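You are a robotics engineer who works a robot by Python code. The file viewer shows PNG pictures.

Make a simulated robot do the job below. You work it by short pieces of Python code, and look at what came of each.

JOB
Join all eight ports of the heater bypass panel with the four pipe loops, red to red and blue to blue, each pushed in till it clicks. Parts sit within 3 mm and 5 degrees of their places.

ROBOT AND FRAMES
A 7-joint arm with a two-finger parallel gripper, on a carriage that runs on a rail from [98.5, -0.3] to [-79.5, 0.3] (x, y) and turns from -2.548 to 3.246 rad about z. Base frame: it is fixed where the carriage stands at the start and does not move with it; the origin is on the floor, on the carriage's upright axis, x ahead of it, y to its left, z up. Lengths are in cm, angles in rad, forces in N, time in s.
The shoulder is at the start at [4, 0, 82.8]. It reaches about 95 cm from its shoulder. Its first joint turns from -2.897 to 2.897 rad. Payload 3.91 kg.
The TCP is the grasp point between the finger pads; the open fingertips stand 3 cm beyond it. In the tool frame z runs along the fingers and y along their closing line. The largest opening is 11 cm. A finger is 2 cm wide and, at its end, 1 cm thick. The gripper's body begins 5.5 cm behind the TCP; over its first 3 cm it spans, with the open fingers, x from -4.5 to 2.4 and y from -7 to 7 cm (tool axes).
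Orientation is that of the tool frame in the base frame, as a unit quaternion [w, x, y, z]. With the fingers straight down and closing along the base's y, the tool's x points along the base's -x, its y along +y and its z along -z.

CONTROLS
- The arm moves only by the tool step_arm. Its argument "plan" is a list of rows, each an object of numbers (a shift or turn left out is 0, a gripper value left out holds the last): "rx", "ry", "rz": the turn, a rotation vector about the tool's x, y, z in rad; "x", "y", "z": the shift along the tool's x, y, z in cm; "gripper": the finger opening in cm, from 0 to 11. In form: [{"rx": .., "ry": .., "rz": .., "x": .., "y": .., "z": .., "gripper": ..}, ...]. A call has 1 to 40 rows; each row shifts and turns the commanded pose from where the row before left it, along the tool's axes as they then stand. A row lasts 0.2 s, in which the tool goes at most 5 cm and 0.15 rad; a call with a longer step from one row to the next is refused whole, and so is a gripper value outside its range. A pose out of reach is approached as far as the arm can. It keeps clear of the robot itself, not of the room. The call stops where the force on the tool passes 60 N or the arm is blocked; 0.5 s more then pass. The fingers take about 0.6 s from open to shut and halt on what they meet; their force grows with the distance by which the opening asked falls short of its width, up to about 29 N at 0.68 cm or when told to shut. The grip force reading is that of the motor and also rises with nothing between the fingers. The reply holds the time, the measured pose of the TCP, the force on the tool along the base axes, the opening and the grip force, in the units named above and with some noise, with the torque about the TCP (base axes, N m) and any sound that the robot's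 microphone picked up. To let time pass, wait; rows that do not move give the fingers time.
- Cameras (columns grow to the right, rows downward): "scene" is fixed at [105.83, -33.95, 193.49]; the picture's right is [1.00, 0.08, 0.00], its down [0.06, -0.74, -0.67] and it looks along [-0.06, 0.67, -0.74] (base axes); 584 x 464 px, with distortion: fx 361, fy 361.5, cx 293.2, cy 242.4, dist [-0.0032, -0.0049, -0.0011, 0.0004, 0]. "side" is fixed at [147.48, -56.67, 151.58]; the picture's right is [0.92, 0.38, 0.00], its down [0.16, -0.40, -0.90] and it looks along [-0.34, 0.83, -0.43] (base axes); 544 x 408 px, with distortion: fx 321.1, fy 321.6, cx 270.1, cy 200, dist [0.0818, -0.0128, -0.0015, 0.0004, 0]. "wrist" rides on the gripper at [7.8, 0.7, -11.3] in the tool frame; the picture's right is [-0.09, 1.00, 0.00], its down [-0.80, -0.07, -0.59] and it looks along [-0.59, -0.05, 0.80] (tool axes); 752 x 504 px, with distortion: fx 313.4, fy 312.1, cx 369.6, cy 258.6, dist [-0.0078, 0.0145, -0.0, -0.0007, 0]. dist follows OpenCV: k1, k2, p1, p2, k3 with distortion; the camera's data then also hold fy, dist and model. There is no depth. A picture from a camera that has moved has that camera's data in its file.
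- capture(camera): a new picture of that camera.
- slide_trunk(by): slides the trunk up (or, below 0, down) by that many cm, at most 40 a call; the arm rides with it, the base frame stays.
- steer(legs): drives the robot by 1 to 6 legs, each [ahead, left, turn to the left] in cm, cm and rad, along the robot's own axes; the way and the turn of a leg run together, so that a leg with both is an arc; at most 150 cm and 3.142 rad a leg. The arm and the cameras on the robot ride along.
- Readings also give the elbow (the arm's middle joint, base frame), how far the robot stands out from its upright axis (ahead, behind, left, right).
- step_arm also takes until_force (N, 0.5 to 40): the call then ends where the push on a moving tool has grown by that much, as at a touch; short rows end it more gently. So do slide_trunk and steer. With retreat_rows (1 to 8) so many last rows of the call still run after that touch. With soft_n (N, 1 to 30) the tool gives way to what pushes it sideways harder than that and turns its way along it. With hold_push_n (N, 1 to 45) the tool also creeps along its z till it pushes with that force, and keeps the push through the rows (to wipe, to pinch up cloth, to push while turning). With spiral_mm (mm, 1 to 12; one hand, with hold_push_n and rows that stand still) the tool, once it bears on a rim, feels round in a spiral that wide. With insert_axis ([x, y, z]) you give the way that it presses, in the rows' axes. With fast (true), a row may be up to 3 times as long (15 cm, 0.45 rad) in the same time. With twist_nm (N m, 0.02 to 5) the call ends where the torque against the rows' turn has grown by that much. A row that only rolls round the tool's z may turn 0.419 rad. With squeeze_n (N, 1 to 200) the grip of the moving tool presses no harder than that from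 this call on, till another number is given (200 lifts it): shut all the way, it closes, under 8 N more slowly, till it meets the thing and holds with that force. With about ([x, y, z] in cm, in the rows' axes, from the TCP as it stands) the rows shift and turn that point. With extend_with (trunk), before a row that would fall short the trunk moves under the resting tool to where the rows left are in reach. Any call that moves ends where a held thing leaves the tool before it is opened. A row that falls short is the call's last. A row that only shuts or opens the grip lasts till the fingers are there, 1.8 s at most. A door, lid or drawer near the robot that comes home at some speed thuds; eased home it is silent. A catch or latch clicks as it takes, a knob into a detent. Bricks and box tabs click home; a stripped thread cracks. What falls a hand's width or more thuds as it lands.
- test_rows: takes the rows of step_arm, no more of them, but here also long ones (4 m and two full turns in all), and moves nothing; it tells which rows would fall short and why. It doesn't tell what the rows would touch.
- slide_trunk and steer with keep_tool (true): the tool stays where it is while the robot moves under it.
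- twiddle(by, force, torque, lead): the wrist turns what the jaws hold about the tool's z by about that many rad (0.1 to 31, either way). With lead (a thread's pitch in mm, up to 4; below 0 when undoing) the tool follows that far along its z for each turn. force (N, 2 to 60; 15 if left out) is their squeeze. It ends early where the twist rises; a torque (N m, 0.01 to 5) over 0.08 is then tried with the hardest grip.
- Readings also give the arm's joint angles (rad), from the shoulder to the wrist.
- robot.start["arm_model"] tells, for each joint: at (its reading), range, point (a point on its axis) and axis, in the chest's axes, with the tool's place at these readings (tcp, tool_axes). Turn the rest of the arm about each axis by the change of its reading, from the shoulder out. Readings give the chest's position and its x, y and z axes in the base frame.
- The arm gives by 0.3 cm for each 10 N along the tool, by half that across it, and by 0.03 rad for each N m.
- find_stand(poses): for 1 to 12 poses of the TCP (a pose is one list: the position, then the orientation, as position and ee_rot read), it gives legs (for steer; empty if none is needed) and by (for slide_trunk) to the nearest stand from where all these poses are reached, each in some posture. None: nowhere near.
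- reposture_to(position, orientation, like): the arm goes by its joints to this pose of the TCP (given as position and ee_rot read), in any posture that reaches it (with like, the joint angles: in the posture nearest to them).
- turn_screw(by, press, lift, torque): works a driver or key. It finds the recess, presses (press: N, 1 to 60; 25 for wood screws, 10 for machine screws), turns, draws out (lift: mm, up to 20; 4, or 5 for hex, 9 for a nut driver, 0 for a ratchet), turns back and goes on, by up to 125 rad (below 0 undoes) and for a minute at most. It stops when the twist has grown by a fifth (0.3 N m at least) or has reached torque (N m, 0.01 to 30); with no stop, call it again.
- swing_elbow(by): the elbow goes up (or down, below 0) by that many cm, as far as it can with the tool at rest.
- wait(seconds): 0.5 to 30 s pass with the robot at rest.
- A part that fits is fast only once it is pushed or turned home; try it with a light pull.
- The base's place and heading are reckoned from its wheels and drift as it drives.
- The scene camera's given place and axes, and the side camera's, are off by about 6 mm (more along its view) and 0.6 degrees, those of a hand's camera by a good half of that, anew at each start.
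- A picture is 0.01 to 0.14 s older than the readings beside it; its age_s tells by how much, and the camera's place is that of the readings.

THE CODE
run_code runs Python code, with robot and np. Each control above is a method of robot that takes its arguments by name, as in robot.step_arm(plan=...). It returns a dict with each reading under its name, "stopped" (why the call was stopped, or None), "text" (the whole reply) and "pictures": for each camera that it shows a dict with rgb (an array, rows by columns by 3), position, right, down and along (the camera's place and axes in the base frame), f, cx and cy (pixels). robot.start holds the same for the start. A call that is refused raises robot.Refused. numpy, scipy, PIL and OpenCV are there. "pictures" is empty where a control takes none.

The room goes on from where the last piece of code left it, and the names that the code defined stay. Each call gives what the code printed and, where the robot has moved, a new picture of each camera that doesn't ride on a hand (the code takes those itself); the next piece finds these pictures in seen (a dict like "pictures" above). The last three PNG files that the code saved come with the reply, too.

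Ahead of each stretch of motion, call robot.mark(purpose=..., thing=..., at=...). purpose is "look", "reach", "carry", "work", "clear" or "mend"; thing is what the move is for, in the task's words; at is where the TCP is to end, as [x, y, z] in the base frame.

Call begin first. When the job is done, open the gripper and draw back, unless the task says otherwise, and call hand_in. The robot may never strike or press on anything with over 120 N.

Request:
begin()

```text
The code runs in /workdir/runs/start0.
clock: 0.0
position: [40.53, 13.37, 114.49]
ee_rot: [0.0, 0.0, 1.0, 0.0]
ft_force: [-1.2, 0.4, -0.3]
torque: [0.01, 0.01, 0.02]
finger_gap: 10.99
gripper_force: 0.1
joint angles: [-0.162, 0.051, 0.202, 1.218, -0.01, 1.874, 0.361]
elbow: [9.31, 1.75, 120.31]
trunk travel left (down, up): [-27.3, 31.7]
robot x, y, heading: [-0.15, 0.23, -0.001]
stands out: [119.6, 100.5, 25.2, 20.9]
chest position: [-0.05, 0.04, 82.74]
chest axes: [[1.0, 0.0, 0.0], [0.0, 1.0, 0.0], [0.0, 0.0, 1.0]]
at 0 s; pictures: scene, side
```

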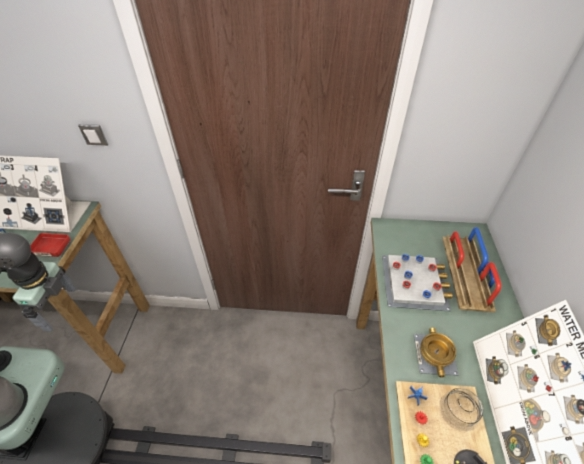

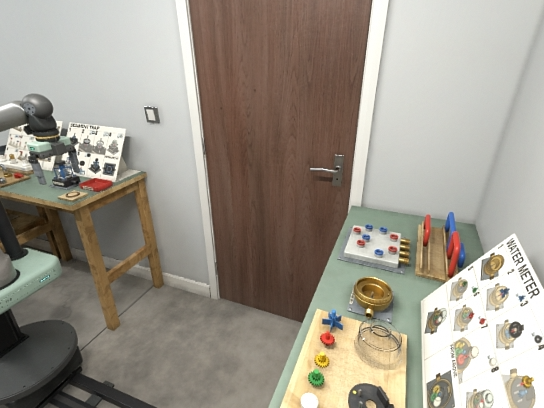

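```python
from PIL import Image
import cv2
s=robot.start
for k,v in s.items():
    if k!='pictures': print(k,v)
for c,p in s['pictures'].items():
    print(c,{k:v for k,v in p.items() if k!='rgb'})
def crop(p,box,sc,name):
    im=Image.fromarray(p['rgb'] if isinstance(p,dict) else p).crop(box)
    im=im.resize((im.width*sc,im.height*sc),Image.BICUBIC); im.save(name)
crop(s['pictures']['scene'],(370,210,530,330),6,'a.png')
crop(s['pictures']['side'],(330,195,490,300),6,'b.png')
```

```text
stopped None
text clock: 0.0
position: [40.53, 13.37, 114.49]
ee_rot: [0.0, 0.0, 1.0, 0.0]
ft_force: [-1.2, 0.4, -0.3]
torque: [0.01, 0.01, 0.02]
finger_gap: 10.99
gripper_force: 0.1
joint angles: [-0.162, 0.051, 0.202, 1.218, -0.01, 1.874, 0.361]
elbow: [9.31, 1.75, 120.31]
trunk travel left (down, up): [-27.3, 31.7]
robot x, y, heading: [-0.15, 0.23, -0.001]
stands out: [119.6, 100.5, 25.2, 20.9]
chest position: [-0.05, 0.04, 82.74]
chest axes: [[1.0, 0.0, 0.0], [0.0, 1.0, 0.0], [0.0, 0.0, 1.0]]
clock 0.0
position [40.53, 13.37, 114.49]
ee_rot [0.0, 0.0, 1.0, 0.0]
ft_force [-1.2, 0.4, -0.3]
torque [0.01, 0.01, 0.02]
finger_gap 10.99
gripper_force 0.1
joint angles [-0.162, 0.051, 0.202, 1.218, -0.01, 1.874, 0.361]
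elbow [9.31, 1.75, 120.31]
trunk travel left (down, up) [-27.3, 31.7]
robot x, y, heading [-0.15, 0.23, -0.001]
stands out [119.6, 100.5, 25.2, 20.9]
chest position [-0.05, 0.04, 82.74]
chest axes [[1.0, 0.0, 0.0], [0.0, 1.0, 0.0], [0.0, 0.0, 1.0]]
arm_model {'at': [-0.16284, 0.05009, 0.20193, 1.21772, -0.01047, 1.87466, 0.36128], 'range': [[-2.86234, 2.86234], [-1.46608, 2.05949], [-2.56563, 2.56563], [0.03491, 2.56563], [-2.86234, 2.86234], [-2.00713, 2.00713], [-3.00197, 3.00197]], 'point': [[4.0, 0.0, -16.0], [4.0, 0.0, 0.0], [4.56, 0.09, 11.39], [9.41, 1.66, 37.77], [18.64, 5.11, 44.82], [40.49, 13.36, 52.15], [40.49, 13.36, 45.15]], 'axis': [[0.0, 0.0, -1.0], [-0.1621, 0.9868, 0.0], [0.0495, 0.0081, 0.9987], [-0.3565, 0.9342, 0.0101], [0.8925, 0.3374, 0.2993], [-0.3536, 0.9354, 0.0], [0.0001, 0.0, -1.0]], 'slides': [False, False, False, False, False, False, False], 'tcp': [40.49, 13.37, 31.65], 'tool_axes': [[-1.0, 0.0, -0.0001], [0.0, 1.0, 0.0], [0.0001, 0.0, -1.0]]}
scene {'position': array([105.83, -33.95, 193.49]), 'right': array([0.9966, 0.0822, 0.    ]), 'down': array([ 0.0607, -0.7367, -0.6735]), 'along': array([-0.0553,  0.6712, -0.7392]), 'f': 361.0, 'cx': 293.2, 'cy': 242.4, 'fy': 361.5, 'dist': array([-0.0032, -0.0049, -0.0011,  0.0004,  0.    ]), 'model': 'radial', 'age_s': 0.043}
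wrist {'position': array([ 32.6 ,  13.92, 125.78]), 'right': array([ 0.0861,  0.9963, -0.0015]), 'down': array([ 0.8015, -0.0684,  0.5941]), 'along': array([ 0.5918, -0.0524, -0.8044]), 'f': 313.4, 'cx': 369.6, 'cy': 258.6, 'fy': 312.1, 'dist': array([-0.0078,  0.0145, -0.    , -0.0007,  0.    ]), 'model': 'radial', 'age_s': 0.024}
side {'position': array([147.48, -56.67, 151.58]), 'right': array([0.9246, 0.3811, 0.    ]), 'down': array([ 0.1647, -0.3997, -0.9017]), 'along': array([-0.3436,  0.8337, -0.4323]), 'f': 321.1, 'cx': 270.1, 'cy': 200.0, 'fy': 321.6, 'dist': array([ 0.0818, -0.0128, -0.0015,  0.0004,  0.    ]), 'model': 'radial', 'age_s': 0.029}
at 0 s; pictures: a.png, b.png
```

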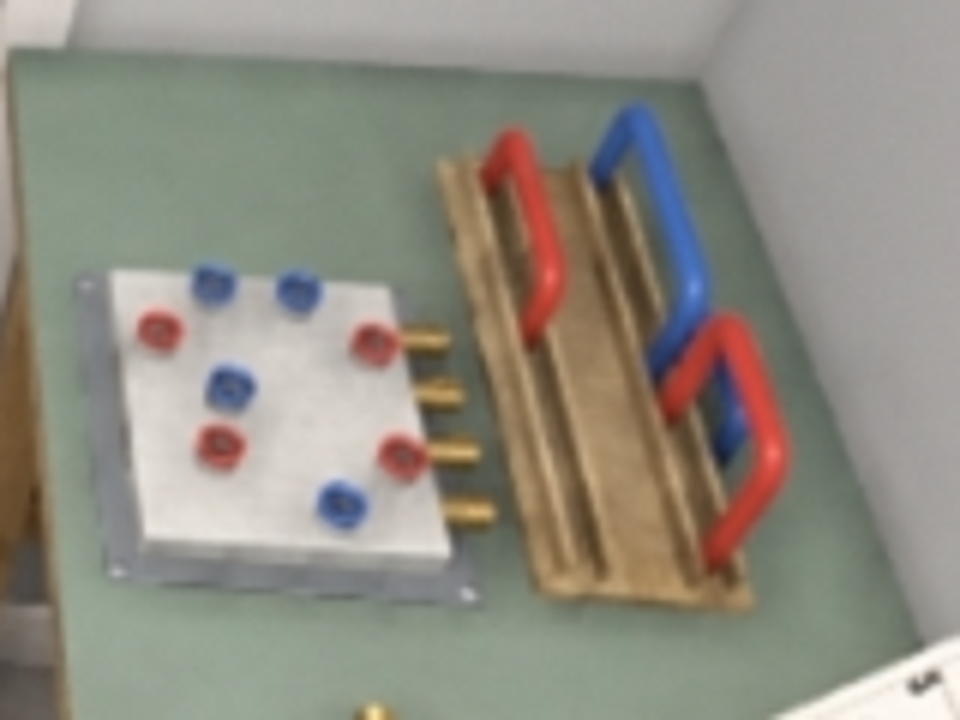

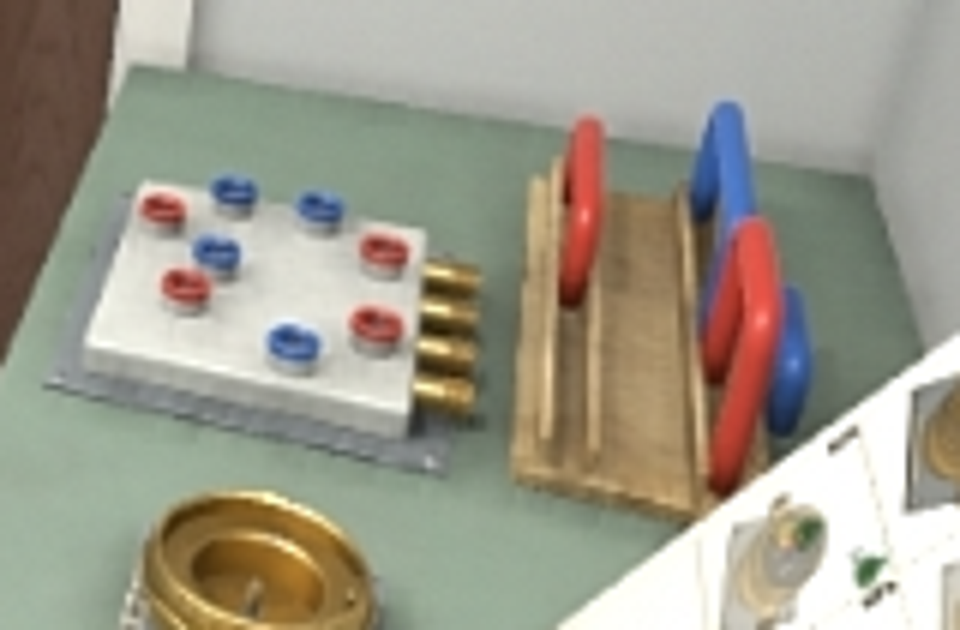

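```python
def ray(p,u,v):
    K=np.array([[p['f'],0,p['cx']],[0,p.get('fy',p['f']),p['cy']],[0,0,1]])
    x,y=cv2.undistortPoints(np.array([[[u,v]]],float),K,np.array(p['dist'],float))[0,0]
    d=x*np.array(p['right'])+y*np.array(p['down'])+np.array(p['along'])
    return np.array(p['position'],float),d/np.linalg.norm(d)
def proj(p,X):
    X=np.atleast_2d(X).astype(float)-np.array(p['position'])
    C=np.stack([X@p['right'],X@p['down'],X@p['along']],1)
    K=np.array([[p['f'],0,p['cx']],[0,p.get('fy',p['f']),p['cy']],[0,0,1]])
    return cv2.projectPoints(C,np.zeros(3),np.zeros(3),K,np.array(p['dist'],float))[0][:,0]
def tri(rs):
    A=np.zeros((3,3));b=np.zeros(3)
    for o,d in rs:
        M=np.eye(3)-np.outer(d,d);A+=M;b+=M@o
    X=np.linalg.solve(A,b)
    return X,[np.linalg.norm(np.cross(X-o,d)) for o,d in rs]
def onz(p,u,v,z):
    o,d=ray(p,u,v);return o+d*(z-o[2])/d[2]
np.set_printoptions(precision=2,suppress=True,linewidth=160)
sc=s['pictures']['scene'];sd=s['pictures']['side']
A=lambda u,v:(370+(u+.5)/6-.5,210+(v+.5)/6-.5)
B=lambda u,v:(330+(u+.5)/6-.5,195+(v+.5)/6-.5)
pts={'R1':((160,329),(163,208)),'B1':((214,283),(234,188)),'B2':((299,290),(321,207)),'R2':((374,343),(384,251)),'B3':((230,386),(217,251)),'R3':((220,445),(186,284)),'R4':((402,455),(377,323)),'B4':((342,503),(294,341)),
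'pc_fl':((110,270),(141,184)),'pc_fr':((388,289),(426,229)),'pc_nl':((145,538),(85,343)),'pc_nr':((449,556),(409,412)),
'tablecorner':((10,50),(133,65)),'rack_nl':((540,595),(512,475)),'redA_foot':((533,338),(571,300)),'redA_top_far':((513,138),(589,126)),'blueA_top_far':((637,113),(728,110)),'redB_top_far':((730,323),(754,227)),'redB_foot_near':((715,562),(722,488)),'blueB_foot':((727,458),(783,428))}
for k,(a,b) in pts.items():
    print(k,*tri([ray(sc,*A(*a)),ray(sd,*B(*b))]))
Image.fromarray(s['pictures']['wrist']['rgb']).save('w.png')
```

```text
R1 [137.4   53.76  88.35] [np.float64(0.20328029420003485), np.float64(0.20328029420003402)]
B1 [141.18  57.68  88.54] [np.float64(0.22850803683591417), np.float64(0.22850803683588958)]
B2 [146.49  57.61  88.41] [np.float64(0.19681073468302226), np.float64(0.196810734683046)]
R2 [150.42  53.59  88.46] [np.float64(0.1722809510960895), np.float64(0.17228095109608593)]
B3 [141.17  49.54  88.49] [np.float64(0.257305061656243), np.float64(0.25730506165625433)]
R3 [139.99  44.99  88.55] [np.float64(0.26162153125356435), np.float64(0.2616215312536036)]
R4 [150.51  44.97  88.68] [np.float64(0.18132557268811644), np.float64(0.1813255726881402)]
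B4 [146.4   41.2   88.73] [np.float64(0.19503725752629159), np.float64(0.19503725752628856)]
pc_fl [135.27  60.2   86.21] [np.float64(0.13963962553652595), np.float64(0.1396396255365126)]
pc_fr [152.62  59.09  87.39] [np.float64(0.2577685611541421), np.float64(0.25776856115418545)]
pc_nl [135.34  39.22  86.81] [np.float64(0.27201100607761536), np.float64(0.27201100607758805)]
pc_nr [152.64  39.16  87.11] [np.float64(0.24284503178609715), np.float64(0.24284503178608743)]
tablecorner [130.93  83.78  83.26] [np.float64(0.3464899036292775), np.float64(0.34648990362923227)]
rack_nl [157.99  37.9   85.55] [np.float64(0.17973931506958218), np.float64(0.17973931506952617)]
redA_foot [161.22  56.52  86.14] [np.float64(0.11175224971231387), np.float64(0.1117522497123175)]
redA_top_far [161.19  69.15  91.52] [np.float64(0.17868168242028767), np.float64(0.1786816824202734)]
blueA_top_far [168.41  69.71  93.87] [np.float64(0.1886379017449731), np.float64(0.1886379017449109)]
redB_top_far [167.8   50.17  96.27] [np.float64(0.09381494886712212), np.float64(0.09381494886706908)]
redB_foot_near [167.84  40.16  86.43] [np.float64(0.16480010703348982), np.float64(0.16480010703348377)]
blueB_foot [171.46  48.74  85.26] [np.float64(0.04245723681540425), np.float64(0.04245723681536222)]
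at 0 s; pictures: w.png
```

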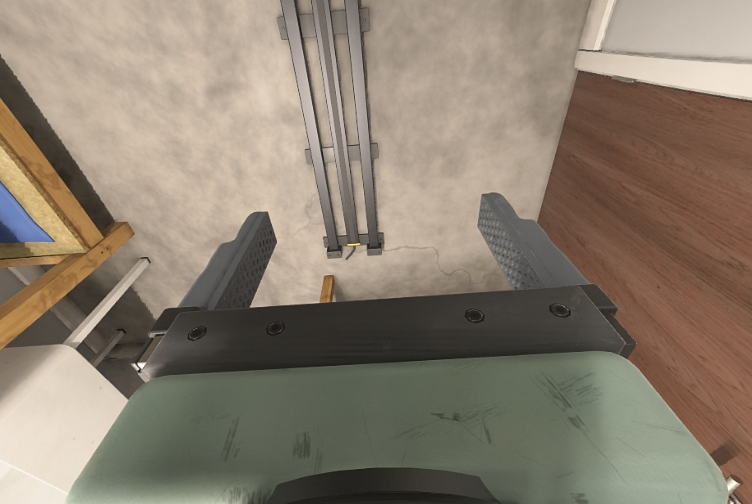

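```python
def cap(cam,n=1):
    ims=[];ps=[]
    for i in range(n):
        r=robot.capture(camera=cam);p=r['pictures'][cam];ims.append(p['rgb'].astype(float));ps.append(p)
    p=dict(p);p['rgb']=np.clip(np.mean(ims,0)+.5,0,255).astype(np.uint8)
    for k in('position','right','down','along'): p[k]=np.mean([q[k] for q in ps],0)
    p['r']={k:v for k,v in r.items() if k!='pictures'}
    return p
sc0=cap('scene',10);sd0=cap('side',10)
print(sc0['r'])
def crop(p,box,sc,name):
    im=Image.fromarray(p['rgb'] if isinstance(p,dict) else p).crop(box)
    im=im.resize((im.width*sc,im.height*sc),Image.LANCZOS); im.save(name)
crop(sc0,(435,220,525,320),10,'a.png')
crop(sd0,(405,205,485,290),12,'b.png')
for k,(a,b) in {'poster_top':((565,301),(514,235)),'poster_bot':((473,342),(421,301)),'tab_far_r':((486,223),(475,224)),'blueBcorner':(A(742,425),B(795,360))}.items():
    print(k,*tri([ray(sc,*a),ray(sd,*b)]))
print(onz(sc,393,463,84),onz(sd,270,405,84))
for P in([144,53.7,93],[161.2,63,93],[168.3,62,95.5],[167.8,45,98],[171.5,53,90]):
    print(P,robot.find_stand(poses=[P+[0,0.7071,0.7071,0]])['text'])
```

```text
{'stopped': None, 'text': 'taken', 'taken': ''}
poster_top [174.27  25.41 111.18] [np.float64(0.09018285001285127), np.float64(0.0901828500128373)]
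poster_bot [159.53  25.5   85.59] [np.float64(0.21803084498204328), np.float64(0.21803084498202643)]
tab_far_r [179.73  83.38  84.34] [np.float64(0.27236082780439963), np.float64(0.2723608278044458)]
blueBcorner [170.68  48.04  89.78] [np.float64(0.3065881728336816), np.float64(0.306588172833707)]
[130.37 -10.91  84.  ] [131.01 -16.79  84.  ]
[144, 53.7, 93] legs: [[98.98, -0.34, 0.0]]
by: 30.0
[161.2, 63, 93] legs: None
by: None
[168.3, 62, 95.5] legs: None
by: None
[167.8, 45, 98] legs: None
by: None
[171.5, 53, 90] legs: None
by: None
at 0 s; pictures: scene, side, a.png, b.png
```

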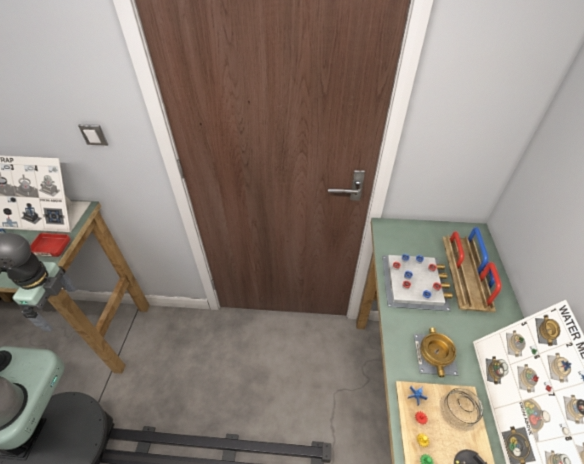

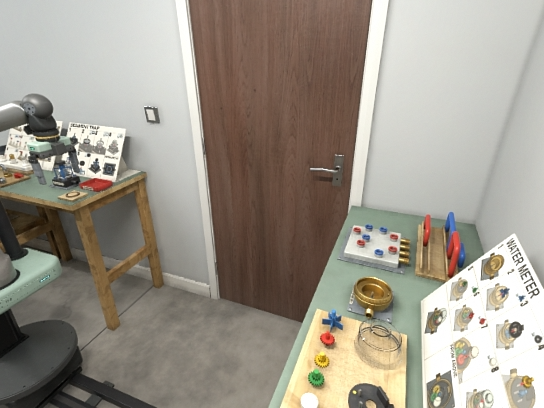

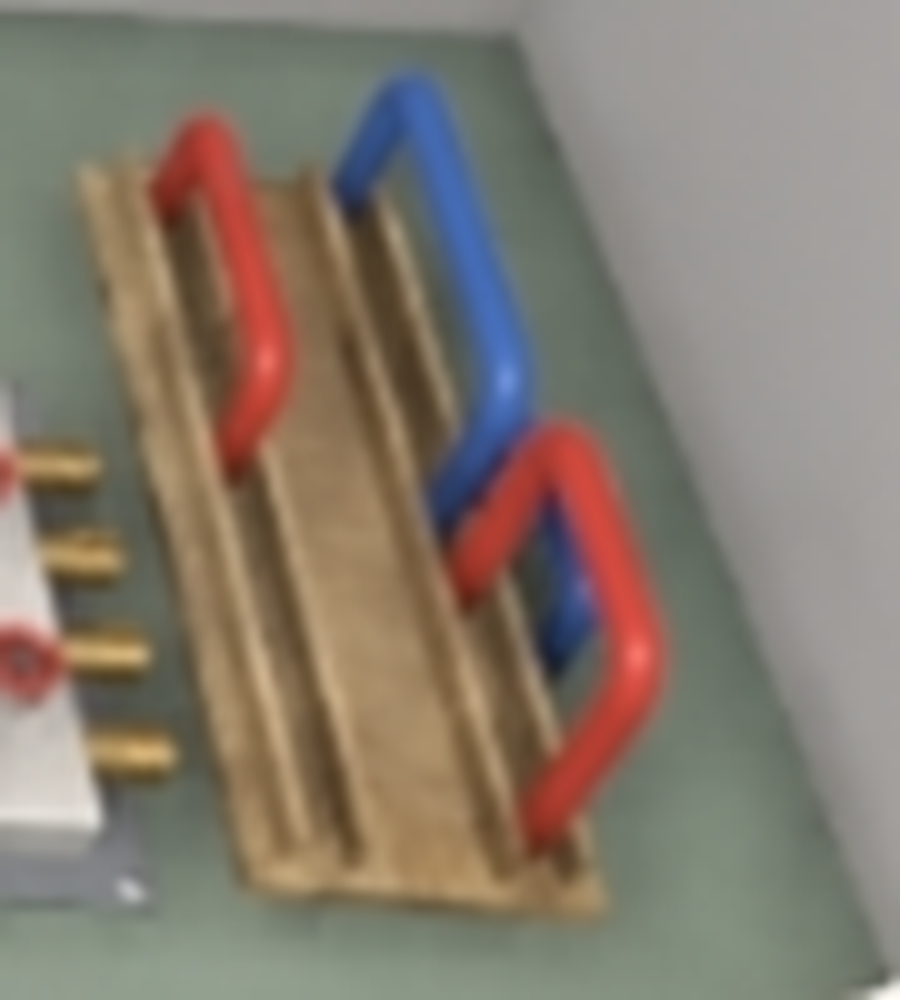

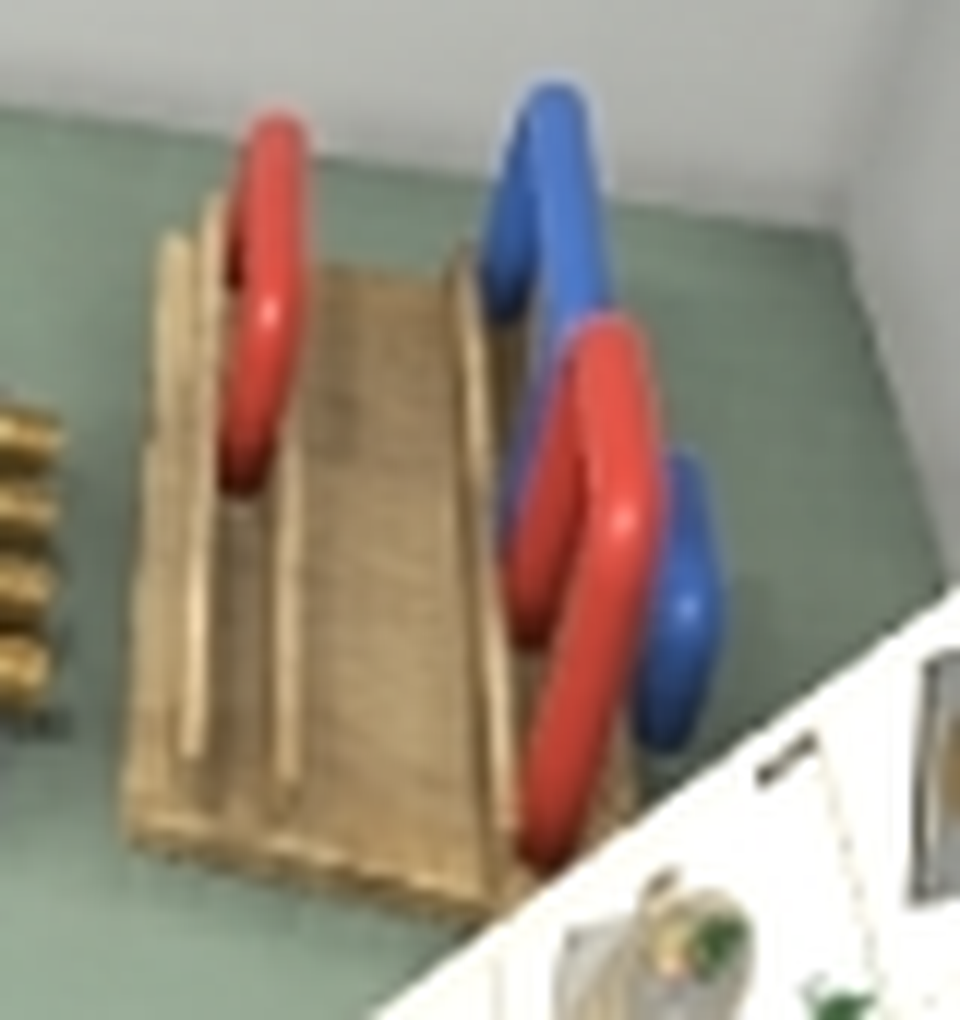

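```python
w0=cap('wrist',6)
robot.mark(purpose="reach",thing="pipe loops",at=[121.6,35.6,141.5])
r=robot.slide_trunk(by=27);print(r['text'])
r=robot.steer(legs=[[98.9,-0.34,0],[0,0,0.66]]);print(r['text'])
w1=cap('wrist',6);Image.fromarray(w1['rgb']).save('w.png')
print({k:v for k,v in w1.items() if k!='rgb'})
```

```text
clock: 3.9
position: [40.38, 13.45, 141.24]
ee_rot: [0.0, 0.0, 1.0, 0.0]
ft_force: [0.1, -0.4, -0.4]
torque: [-0.01, 0.02, 0.0]
finger_gap: 10.99
gripper_force: 0.0
joint angles: [-0.166, 0.049, 0.201, 1.22, -0.01, 1.873, 0.361]
elbow: [9.47, 1.58, 147.68]
trunk travel left (down, up): [-54.3, 4.7]
robot x, y, heading: [-0.15, 0.23, -0.001]
stands out: [119.6, 100.5, 25.2, 20.9]
chest position: [-0.03, 0.05, 109.73]
chest axes: [[1.0, 0.0, 0.0], [0.0, 1.0, 0.0], [0.0, 0.0, 1.0]]
clock: 10.9
position: [121.78, 35.35, 141.41]
ee_rot: [0.001, -0.329, 0.944, 0.0]
ft_force: [-0.5, -0.2, -0.1]
torque: [-0.01, 0.03, 0.01]
finger_gap: 10.99
gripper_force: 0.1
joint angles: [-0.164, 0.051, 0.201, 1.218, -0.01, 1.874, 0.361]
elbow: [104.87, 6.67, 147.61]
trunk travel left (down, up): [-54.3, 4.7]
robot x, y, heading: [98.84, -0.42, 0.671]
stands out: [45.5, 162.8, 133.1, 22.4]
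chest position: [98.34, -0.33, 109.75]
chest axes: [[0.7839, 0.6209, 0.0], [-0.6209, 0.7839, 0.0001], [0.0, -0.0001, 1.0]]
{'position': array([115.23,  30.84, 152.74]), 'right': array([-0.55,  0.84, -0.  ]), 'down': array([0.67, 0.44, 0.59]), 'along': array([ 0.5 ,  0.33, -0.8 ]), 'f': 313.4, 'cx': 369.6, 'cy': 258.6, 'fy': 312.1, 'dist': array([-0.01,  0.01, -0.  , -0.  ,  0.  ]), 'model': 'radial', 'age_s': 0.047, 'r': {'stopped': None, 'text': 'taken', 'taken': ''}}
at 11 s; pictures: scene, side, w.png
```

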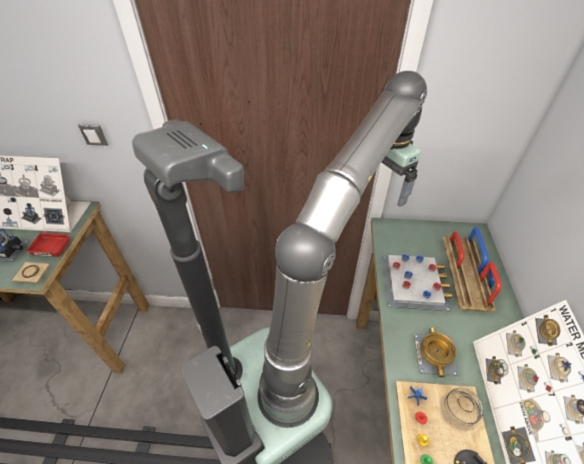

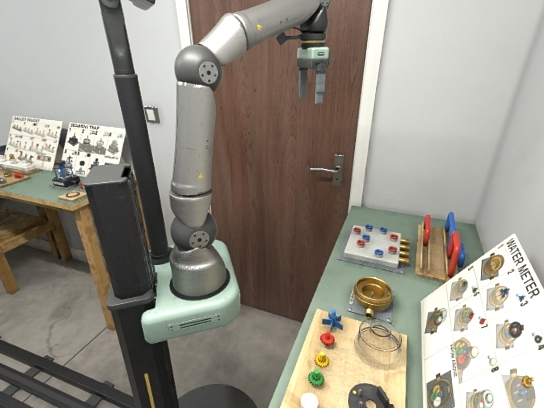

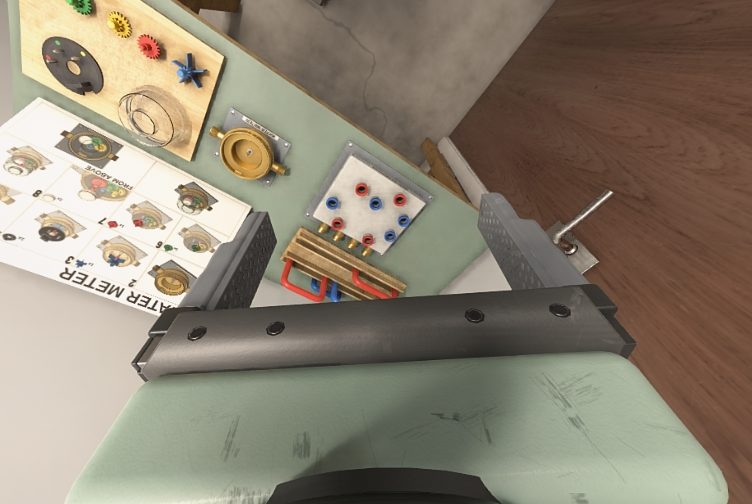

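```python
from scipy.spatial.transform import Rotation as Ro, Slerp
from scipy.optimize import least_squares
last=r
def q2R(q): return Ro.from_quat([q[1],q[2],q[3],q[0]]).as_matrix()
def R2q(R):
    q=Ro.from_matrix(R).as_quat();return [float(q[3]),float(q[0]),float(q[1]),float(q[2])]
am=robot.start['arm_model']
def fk(q,cp,ca):
    R=np.eye(3);t=np.zeros(3);pts=[]
    for i in range(7):
        a=np.array(am['axis'][i]);a=a/np.linalg.norm(a);p=np.array(am['point'][i])
        pts.append(R@p+t)
        Ri=Ro.from_rotvec(a*(q[i]-am['at'][i])).as_matrix();ti=p-Ri@p
        t=R@ti+t;R=R@Ri
    C=np.array(ca).T
    return C@(R@np.array(am['tcp'])+t)+cp, C@R@np.array(am['tool_axes']).T, np.array([C@p+cp for p in pts])
print(fk(r['joint angles'],np.array(r['chest position']),r['chest axes']))
for e in (0.035,0.1,0.2,0.3,0.4,0.5):
    P=fk([0,0,0,e,0,0,0],np.zeros(3),np.eye(3))[2];print(e,np.linalg.norm(P[5]-P[1]))
sc1=cap('scene',6);sd1=cap('side',6)
crop(sd1,(260,0,360,115),8,'a.png');crop(sc1,(360,60,450,215),6,'b.png');crop(w1,(260,130,450,320),5,'c.png')
Rt=q2R(r['ee_rot']);pt=np.array(r['position'])
np.set_printoptions(precision=4)
for w,rr in((w0,robot.start),(w1,r)):
    Rt=q2R(rr['ee_rot']);pt=np.array(rr['position'])
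    print(Rt.T@(w['position']-pt),Rt.T@w['right'],Rt.T@w['down'],Rt.T@w['along'])
for i in range(4):
    p=robot.capture(camera='wrist')['pictures']['wrist'];print(p['position'],p['right'],p['along'])
np.set_printoptions(precision=2)
```

```text
(array([121.79,  35.33, 141.36]), array([[-0.78, -0.62, -0.  ],
       [-0.62,  0.78,  0.  ],
       [ 0.  ,  0.  , -1.  ]]), array([[101.48,   2.16,  93.75],
       [101.48,   2.15, 109.75],
       [101.87,   2.58, 121.14],
       [104.71,   6.84, 147.52],
       [109.8 ,  15.28, 154.55],
       [121.81,  35.32, 161.86],
       [121.8 ,  35.32, 154.86]]))
0.035 74.11543639909576
0.1 74.2801340398368
0.2 74.38040204093974
0.3 74.29489263099015
0.4 74.0238200059374
0.5 73.5678632007999
[  7.93   0.55 -11.29] [-0.0861  0.9963  0.0015] [-0.8015 -0.0684 -0.5941] [-0.5918 -0.0524  0.8044]
[  7.9129   0.5306 -11.3453] [-0.0892  0.9961  0.0002] [-0.8023 -0.0717 -0.5925] [-0.5902 -0.0531  0.8056]
[115.23  30.84 152.74] [-0.5492  0.8358 -0.0007] [ 0.4969  0.3258 -0.8044]
[115.23  30.84 152.74] [-0.5492  0.8358 -0.0007] [ 0.4969  0.3258 -0.8044]
[115.23  30.84 152.74] [-0.5492  0.8358 -0.0007] [ 0.4969  0.3258 -0.8044]
[115.23  30.84 152.74] [-0.5492  0.8358 -0.0007] [ 0.4969  0.3258 -0.8044]
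at 11 s; pictures: a.png, b.png, c.png
```

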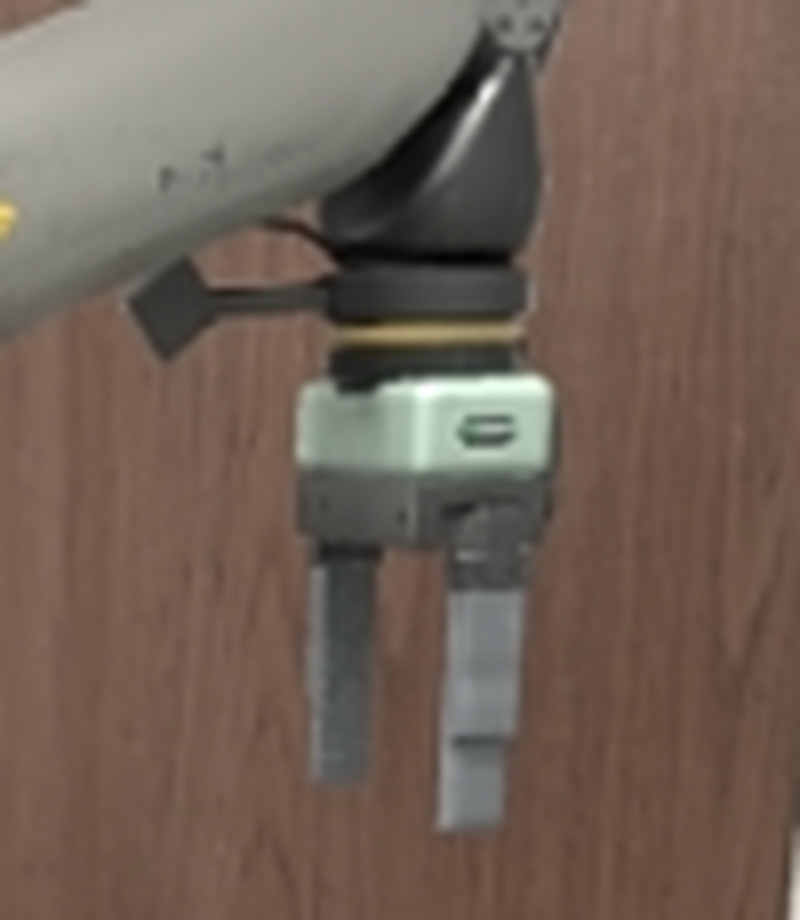

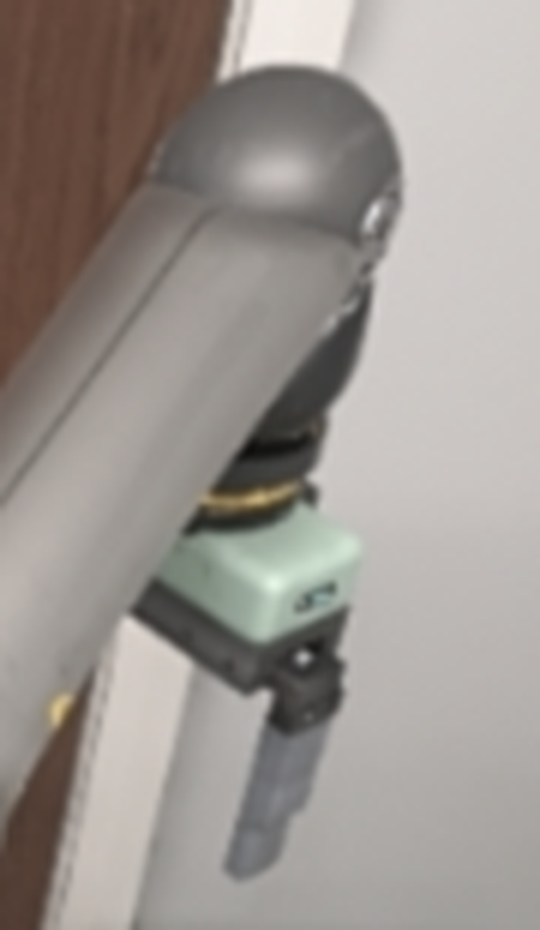

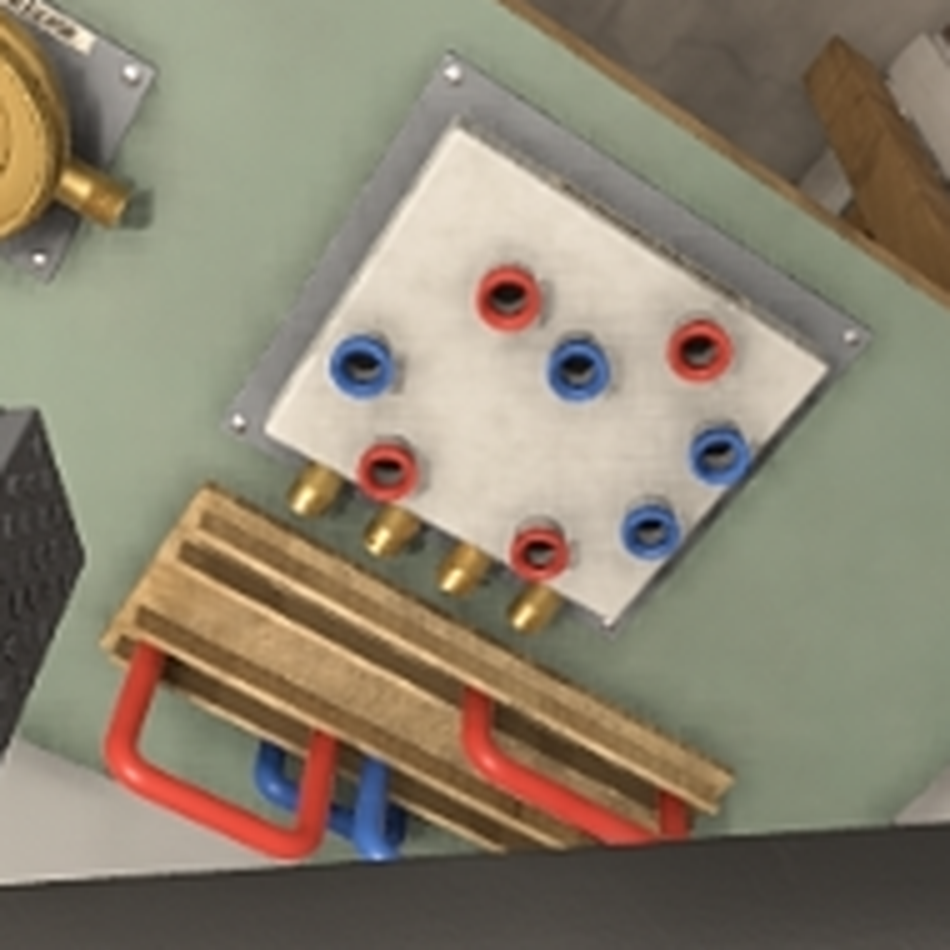

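```python
Rt=q2R(robot.start['ee_rot']);pt=np.array(robot.start['position'])
wt={**{k:w0[k] for k in('f','fy','cx','cy','dist')},'position':np.array([7.8,0.7,-11.3]),'right':Rt.T@w0['right'],'down':Rt.T@w0['down'],'along':Rt.T@w0['along']}
def onx(p,u,v,x):
    o,d=ray(p,u,v);return o+d*(x-o[0])/d[0]
for n,uv,x in [('railL',(180,312),2.4),('railR',(585,287),2.4),('railL2',(143,372),2.4),('railR2',(622,345),2.4),('greenL',(66,503),2.4),('greenR',(728,480),2.4),('tipL_in',(268,211),1),('tipL_out',(251,212),1),('tipR_in',(481,193),1),('tipR_out',(499,192),1),('stepL',(222,243),1.2),('stepR',(533,220),1.2)]:
    print(n,onx(wt,*uv,x))
C=lambda u,v:(260+(u+.5)/5-.5,130+(v+.5)/5-.5)
wp={'R1':(700,351),'B1':(719,456),'B2':(650,532),'R2':(539,553),'B3':(578,371),'R3':(509,298),'R4':(388,472),'B4':(362,367)}
for k,c in wp.items():
    a,b=pts[k];print(k,*tri([ray(sc,*A(*a)),ray(sd,*B(*b)),ray(w1,*C(*c))]))
a2=lambda u,v:(435+(u+.5)/10-.5,220+(v+.5)/10-.5)
b2=lambda u,v:(405+(u+.5)/12-.5,205+(v+.5)/12-.5)
print('blueB near corner',*tri([ray(sd,*b2(685,605)),ray(w1,*C(275,790))]))
print('blueB far corner',*tri([ray(sd,*b2(675,480)),ray(w1,*C(385,842))]))
print('redB near corner',*tri([ray(sd,*b2(622,515)),ray(w1,*C(124,762))]))
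print('redB far corner',*tri([ray(sd,*b2(605,350)),ray(w1,*C(297,840))]))
print('redA near corner',*tri([ray(sd,*b2(268,312)),ray(w1,*C(488,758))]))
print('blueA near corner',*tri([ray(sc,*a2(505,380)),ray(w1,*C(376,842))]))
```

```text
railL [ 2.4  -4.62 -5.7 ]
railR [ 2.4   5.38 -5.7 ]
railL2 [ 2.4  -4.54 -7.43]
railR2 [ 2.4   5.17 -7.38]
greenL [ 2.4  -4.33 -9.63]
greenR [ 2.4   5.1  -9.58]
tipL_in [ 1.   -4.92  2.47]
tipL_out [ 1.   -5.79  2.51]
tipR_in [1.   5.45 2.64]
tipR_out [1.   6.28 2.59]
stepL [ 1.2  -5.99 -0.54]
stepR [ 1.2   6.55 -0.51]
R1 [137.41  53.48  88.56] [np.float64(0.24720109933021123), np.float64(0.1947845650041736), np.float64(0.08259193826882356)]
B1 [141.17  57.35  88.77] [np.float64(0.26877652540694225), np.float64(0.2251815739914058), np.float64(0.08263379303399118)]
B2 [146.43  57.17  88.71] [np.float64(0.24714842323545827), np.float64(0.2218426322851897), np.float64(0.10193142301738846)]
R2 [150.39  53.32  88.67] [np.float64(0.2083929898860322), np.float64(0.17078167487387907), np.float64(0.06520485263530822)]
B3 [141.19  49.41  88.61] [np.float64(0.2959438415455267), np.float64(0.22551088222701673), np.float64(0.07850930028876718)]
R3 [139.99  44.93  88.61] [np.float64(0.26771013604015337), np.float64(0.25722980816937907), np.float64(0.020059710570246723)]
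R4 [150.48  44.87  88.75] [np.float64(0.17260224846611721), np.float64(0.19499631656841285), np.float64(0.031928363979085744)]
B4 [146.39  41.17  88.75] [np.float64(0.18695411575044463), np.float64(0.20355055304636352), np.float64(0.017457623667660148)]
blueB near corner [171.15  49.62  88.89] [np.float64(0.019806150709634488), np.float64(0.019806150709625738)]
blueB far corner [171.57  56.7   88.64] [np.float64(0.10391178292168625), np.float64(0.10391178292168905)]
redB near corner [167.28  40.7   96.21] [np.float64(0.16175811656536215), np.float64(0.161758116565368)]
redB far corner [167.77  50.15  95.72] [np.float64(0.1872656696197277), np.float64(0.1872656696197123)]
redA near corner [160.79  56.92  91.62] [np.float64(0.014076993384551978), np.float64(0.014076993384537682)]
blueA near corner [167.26  54.24  94.15] [np.float64(0.31600137269854506), np.float64(0.3160013726985133)]
at 11 s; pictures: none, as the robot has not moved
```

```python
cp=np.array(last['chest position']);ca=np.array(last['chest axes']);SH=cp+4*ca[0]
def loop_pts(span,h,rb=1.6,n=0.3):
    # local: bar along x at z=0, legs go down to -h
    s=span/2;P=[]
    for z in np.arange(-h,-rb,n):P.append([-s,0,z])
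    for a in np.linspace(0,np.pi/2,9):P.append([-s+rb-rb*np.cos(a),0,-rb+rb*np.sin(a)])
    for x in np.arange(-s+rb+n,0,n):P.append([x,0,0])
    P=np.array(P);return np.vstack([P,(P*[-1,1,1])[::-1]])
Rz=lambda a:Ro.from_rotvec([0,0,a]).as_matrix()
Rx=lambda a:Ro.from_rotvec([a,0,0]).as_matrix()
Ry=lambda a:Ro.from_rotvec([0,a,0]).as_matrix()
D=np.pi/180
def loopW(c,span,h,yaw=90*D): return loop_pts(span,h)@Rz(yaw).T+c
def sdbox(P,lo,hi):
    lo=np.array(lo);hi=np.array(hi);q=np.abs(P-(lo+hi)/2)-(hi-lo)/2
    return np.linalg.norm(np.maximum(q,0),axis=1)+np.minimum(q.max(1),0)
def sdcap(P,a,b,r):
    a=np.array(a,float);b=np.array(b,float);t=np.clip((P-a)@(b-a)/((b-a)@(b-a)),0,1)
    return np.linalg.norm(P-a-t[:,None]*(b-a),axis=1)-r
def gdist(W,p,R,g):
    P=(W-p)@R;Q=P.copy();Q[:,1]=abs(Q[:,1])
    wr=p-20.5*R[:,2]
    return np.min([sdbox(Q,[-1.1,g/2,.3],[1.1,g/2+1.15,3]),sdbox(Q,[-1.3,g/2,-5.5],[1.3,g/2+1.6,.3]),
      sdbox(P,[-2.5,-5.2,-10],[2.5,5.2,-5.5]),sdbox(P,[-4.5,-2.5,-10],[0,2.5,-5.5]),sdcap(P,[0,0,-12],[0,0,-20.5],3.8),
      sdbox(P,[0,-2,-14],[10.2,3,-10.5]),sdcap(W,wr,(wr+SH)/2,4.8)],0)
def graspR(pitch,roll,cam=1,yaw=0):
    # bar along world y; pitch: points to +y, roll: points to +x ; cam=+1 camera on +y side
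    R0=np.array([[0,cam,0],[cam,0,0],[0,0,-1]],float).T
    return Rz(yaw)@Ry(-roll)@Rx(pitch)@R0
redA=loopW([161,62.8,91.7],13,7);blueA=loopW([167.8,61.7,94.1],16.2,9.4);redB=loopW([167.7,45.3,96.4],10.5,11.7);redB1=loopW([160.9,45.3,96.4],10.5,11.7)
poster=np.array([np.array([159.5,y,85.6])+t*np.array([14.8,0,25.6]) for t in np.linspace(0,1,40) for y in(25.5,22,18)])
walls=np.array([[x,y,z] for x,z in((159.9,87),(162.1,87),(166.7,87),(168.9,87)) for y in np.arange(38,72,.4)])
for name,rb_ in(('in place',redB),('slot1',redB1),('slot1 +3',redB1+[0,3,0]),('away',redB1+[0,0,100])):
    res=[]
    for cam in(1,-1):
     for gy in(50.5,51.5,52.3,53.1):
      for pi in range(0,75,5):
        for ro in range(0,70,5):
            R=graspR(pi*D,ro*D,cam);G=np.array([171.3,gy,88.9]);p=G-1.8*R[:,2]
            reach=np.linalg.norm(p-20.5*R[:,2]-SH)
            if reach>74.0: continue
            d=[gdist(X,p,R,3.0).min()-rr for X,rr in((redA,.8),(blueA,.8),(rb_,.8),(poster,0),(walls,.2))]
            res.append((round(min(d),2),cam,gy,pi,ro,round(reach,1),np.round(d,1)))
    res.sort(key=lambda t:-t[0]);print(name)
    for cam in(1,-1):
      for gy in(50.5,51.5,52.3,53.1):
        print('  ',[t for t in res if t[1]==cam and t[2]==gy][0])
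```

```text
in place
   (np.float64(-0.72), 1, 50.5, 35, 65, np.float64(65.4), array([ 6.7,  2. , -0.7, 10.8, -0.6]))
   (np.float64(-0.91), 1, 51.5, 45, 65, np.float64(66.4), array([ 7.6,  1.3, -0.9,  7.7, -0.6]))
   (np.float64(-0.8), 1, 52.3, 0, 55, np.float64(72.4), array([ 0.7, -0.8, -0.6, 22.3,  0.1]))
   (np.float64(-1.01), 1, 53.1, 15, 65, np.float64(68.6), array([ 2.1, -1. , -1. , 20. , -0.4]))
   (np.float64(-0.72), -1, 50.5, 35, 65, np.float64(65.4), array([ 5.7,  2. , -0.7,  7.7, -0.6]))
   (np.float64(-0.75), -1, 51.5, 50, 65, np.float64(67.0), array([ 6.9,  1.3, -0.7,  5.8, -0.6]))
   (np.float64(-0.8), -1, 52.3, 0, 55, np.float64(72.4), array([ 0.5, -0.8, -0.6, 17. ,  0.1]))
   (np.float64(-1.01), -1, 53.1, 15, 65, np.float64(68.6), array([ 0.5, -1. , -1. , 14.2, -0.4]))
slot1
   (np.float64(0.18), 1, 50.5, 40, 30, np.float64(70.3), array([8. , 1.2, 0.3, 7.6, 0.2]))
   (np.float64(0.18), 1, 51.5, 40, 30, np.float64(70.8), array([7.4, 0.6, 0.3, 8.4, 0.2]))
   (np.float64(0.17), 1, 52.3, 40, 30, np.float64(71.2), array([6.7, 0.2, 0.3, 9.1, 0.2]))
   (np.float64(-0.11), 1, 53.1, 60, 30, np.float64(72.5), array([ 6.9, -0.1,  1.9,  3.1, -0.1]))
   (np.float64(0.18), -1, 50.5, 40, 30, np.float64(70.3), array([8. , 1.2, 0.3, 7.4, 0.2]))
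   (np.float64(0.18), -1, 51.5, 40, 30, np.float64(70.8), array([7.4, 0.6, 0.3, 8.3, 0.2]))
   (np.float64(0.17), -1, 52.3, 40, 30, np.float64(71.2), array([6.7, 0.2, 0.3, 9.1, 0.2]))
   (np.float64(-0.12), -1, 53.1, 50, 35, np.float64(70.9), array([ 6.7, -0.1, -0.1,  6.5, -0. ]))
slot1 +3
   (np.float64(0.18), 1, 50.5, 40, 30, np.float64(70.3), array([8. , 1.2, 0.3, 7.6, 0.2]))
   (np.float64(0.18), 1, 51.5, 40, 30, np.float64(70.8), array([7.4, 0.6, 0.3, 8.4, 0.2]))
   (np.float64(0.17), 1, 52.3, 40, 30, np.float64(71.2), array([6.7, 0.2, 0.3, 9.1, 0.2]))
   (np.float64(-0.11), 1, 53.1, 60, 30, np.float64(72.5), array([ 6.9, -0.1,  1.4,  3.1, -0.1]))
   (np.float64(0.18), -1, 50.5, 40, 30, np.float64(70.3), array([8. , 1.2, 0.3, 7.4, 0.2]))
   (np.float64(0.18), -1, 51.5, 40, 30, np.float64(70.8), array([7.4, 0.6, 0.3, 8.3, 0.2]))
   (np.float64(0.17), -1, 52.3, 40, 30, np.float64(71.2), array([6.7, 0.2, 0.3, 9.1, 0.2]))
   (np.float64(-0.12), -1, 53.1, 50, 35, np.float64(70.9), array([ 6.7, -0.1,  0.7,  6.5, -0. ]))
away
   (np.float64(0.21), 1, 50.5, 0, 40, np.float64(73.7), array([ 2.9,  1. , 73.2, 20.5,  0.2]))
   (np.float64(0.21), 1, 51.5, 10, 35, np.float64(73.2), array([ 3.5,  0.3, 72.3, 19.3,  0.2]))
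   (np.float64(0.21), 1, 52.3, 35, 35, np.float64(70.4), array([ 5.8,  0.2, 75. , 11.3,  0.2]))
   (np.float64(-0.11), 1, 53.1, 60, 30, np.float64(72.5), array([ 6.9, -0.1, 79.3,  3.1, -0.1]))
   (np.float64(0.21), -1, 50.5, 0, 40, np.float64(73.7), array([ 2.9,  0.3, 73.2, 15. ,  0.2]))
   (np.float64(0.21), -1, 51.5, 10, 35, np.float64(73.2), array([ 3.5,  0.3, 72.3, 13.6,  0.2]))
   (np.float64(0.21), -1, 52.3, 35, 35, np.float64(70.4), array([ 5.8,  0.2, 75. ,  9.4,  0.2]))
   (np.float64(-0.12), -1, 53.1, 50, 35, np.float64(70.9), array([ 6.7, -0.1, 77.9,  6.5, -0. ]))
at 11 s; pictures: none, as the robot has not moved
```

```python
from scipy.interpolate import CubicSpline, PchipInterpolator
def rows_from(poses,p0,R0,grip=None):
    rows=[];p,R=np.array(p0,float),R0
    for i,(p1,R1) in enumerate(poses):
        d=R.T@(p1-p);w=Ro.from_matrix(R.T@R1).as_rotvec()
        row=dict(x=float(d[0]),y=float(d[1]),z=float(d[2]),rx=float(w[0]),ry=float(w[1]),rz=float(w[2]))
        if grip is not None: row['gripper']=float(grip[i] if hasattr(grip,'__len__') else grip)
        rows.append(row);p,R=p1,R1
    return rows
def path(wps,v=3.5,w=0.11,blend=2.0,ease=True):
    # polyline with rounded corners, eased ends
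    P=[];Q=[];R0=wps[0][1]
    for (pa,Ra),(pb,Rb) in zip(wps[:-1],wps[1:]):
        pa=np.array(pa,float);pb=np.array(pb,float);rv=Ro.from_matrix(Ra.T@Rb).as_rotvec()
        n=max(2,int(max(np.linalg.norm(pb-pa),np.linalg.norm(rv)*v/w)/0.02))
        t=np.arange(n)/n
        P.append(pa+t[:,None]*(pb-pa));Q.append((Ro.from_matrix(Ra)*Ro.from_rotvec(t[:,None]*rv)).as_quat())
    P=np.vstack(P+[np.array(wps[-1][0],float)]);Q=np.vstack(Q+[Ro.from_matrix(wps[-1][1]).as_quat()])
    for i in range(1,len(Q)):
        if Q[i]@Q[i-1]<0:Q[i]=-Q[i]
    X=np.hstack([P,Q]);N=len(X);k=int(blend/0.02);cs=np.vstack([np.zeros(7),np.cumsum(X,0)])
    i=np.arange(N);kk=np.minimum(k,np.minimum(i,N-1-i));X=(cs[i+kk+1]-cs[i-kk])/(2*kk+1)[:,None]
    L=N*0.02
    for n in range(1,200):
        prof=np.array([min(1,(j+.7)/2.2,(n-1-j+.7)/2.2) if ease else 1 for j in range(n)])
        if prof.sum()*v>=L:break
    sI=np.cumsum(prof)/prof.sum()*(N-1)
    Y=np.stack([np.interp(sI,i,X[:,c]) for c in range(7)],1)
    return [(y[:3],Ro.from_quat(y[3:]).as_matrix()) for y in Y]
def cur(): return np.array(last['position']),q2R(last['ee_rot'])
def show(r):
    print('pos',r['position'],'F',r['ft_force'],'T',r['torque'],'gap',r['finger_gap'],r['gripper_force'],'q',r['joint angles'],'chest',r['chest position'],'stop',r['stopped'])
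    known=('clock','position','ee_rot','ft_force','torque','finger_gap','gripper_force','joint angles','elbow','trunk travel','robot x','stands out','chest')
    for l in r['text'].split('\n'):
        if not l.startswith(known):print('   >>',l)
def run(rows,**k):
    global last
    last=robot.step_arm(plan=rows,**k);show(last);return last
views=[]
def look(name,n=6):
    w=cap('wrist',n);w['name']=name;w['rd']={k:v for k,v in last.items() if k!='pictures'};views.append(w)
    Image.fromarray(w['rgb']).resize((1504,1008),Image.BICUBIC).save(name+'.png');return w
w1['name']='w1';w1['rd']={k:v for k,v in last.items() if k!='pictures'};views.append(w1)
Rg=graspR(20*D,12*D,1);G=np.array([167.6,45.3,96.4]);pg=G-1.8*Rg[:,2];pre=pg-6*Rg[:,2]
print(np.linalg.norm(pg-20.5*Rg[:,2]-SH),np.linalg.norm(pg+[0,0,4]-20.5*Rg[:,2]-SH),pre)
p0,R0=cur()
sl=Slerp([0,1],Ro.from_matrix([R0,Rg]))
ctrl=np.array([139,45,107.])
ts=np.linspace(0,1,13)
wps=[((1-t)**2*p0+2*t*(1-t)*ctrl+t*t*pre,sl(t).as_matrix()) for t in ts]
print(np.array([w[0] for w in wps]))
ps=path(wps+[(pg,Rg)]);print(len(ps));print(robot.test_rows(plan=rows_from(ps,p0,R0))['text'])
```

```text
71.60964378994335 72.1187831679894 [166.08  42.63 103.57]
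[[121.78  35.35 141.41]
 [124.72  36.87 135.89]
 [127.79  38.23 130.8 ]
 [131.01  39.42 126.14]
 [134.36  40.45 121.91]
 [137.84  41.31 118.11]
 [141.46  42.   114.74]
 [145.22  42.52 111.81]
 [149.12  42.88 109.3 ]
 [153.15  43.07 107.22]
 [157.32  43.09 105.57]
 [161.63  42.94 104.36]
 [166.08  42.63 103.57]]
24
every row is in reach
at 11 s; pictures: scene, side
```

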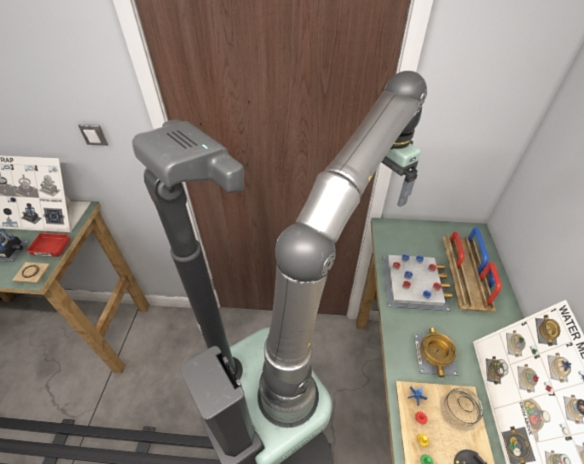

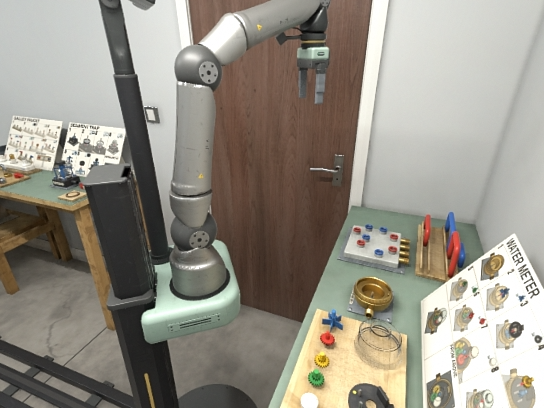

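```python
robot.mark(purpose="reach",thing="tall red pipe loop",at=[float(x) for x in pg])
ps=path(wps[:8],v=4.2,w=0.135)
run(rows_from(ps,p0,R0));print(wps[7][0],R2q(wps[7][1]),last['ee_rot'])
w2=look('w2')
```

```text
pos [145.18, 42.43, 111.7] F [0.1, 0.5, -0.4] T [-0.02, 0.0, -0.01] gap 10.99 0.0 q [-0.021, 0.48, -0.023, 1.485, 0.253, 1.011, 1.161] chest [98.34, -0.33, 109.75] stop None
   >> joints allow a turn about the tool's z of: [2.094, -5.061]
[145.22  42.52 111.81] [-0.03274224493334257, 0.2939846823558788, 0.9461756403368785, 0.13134918945290802] [-0.035, 0.294, 0.946, 0.13]
at 14 s; pictures: scene, side, w2.png
```

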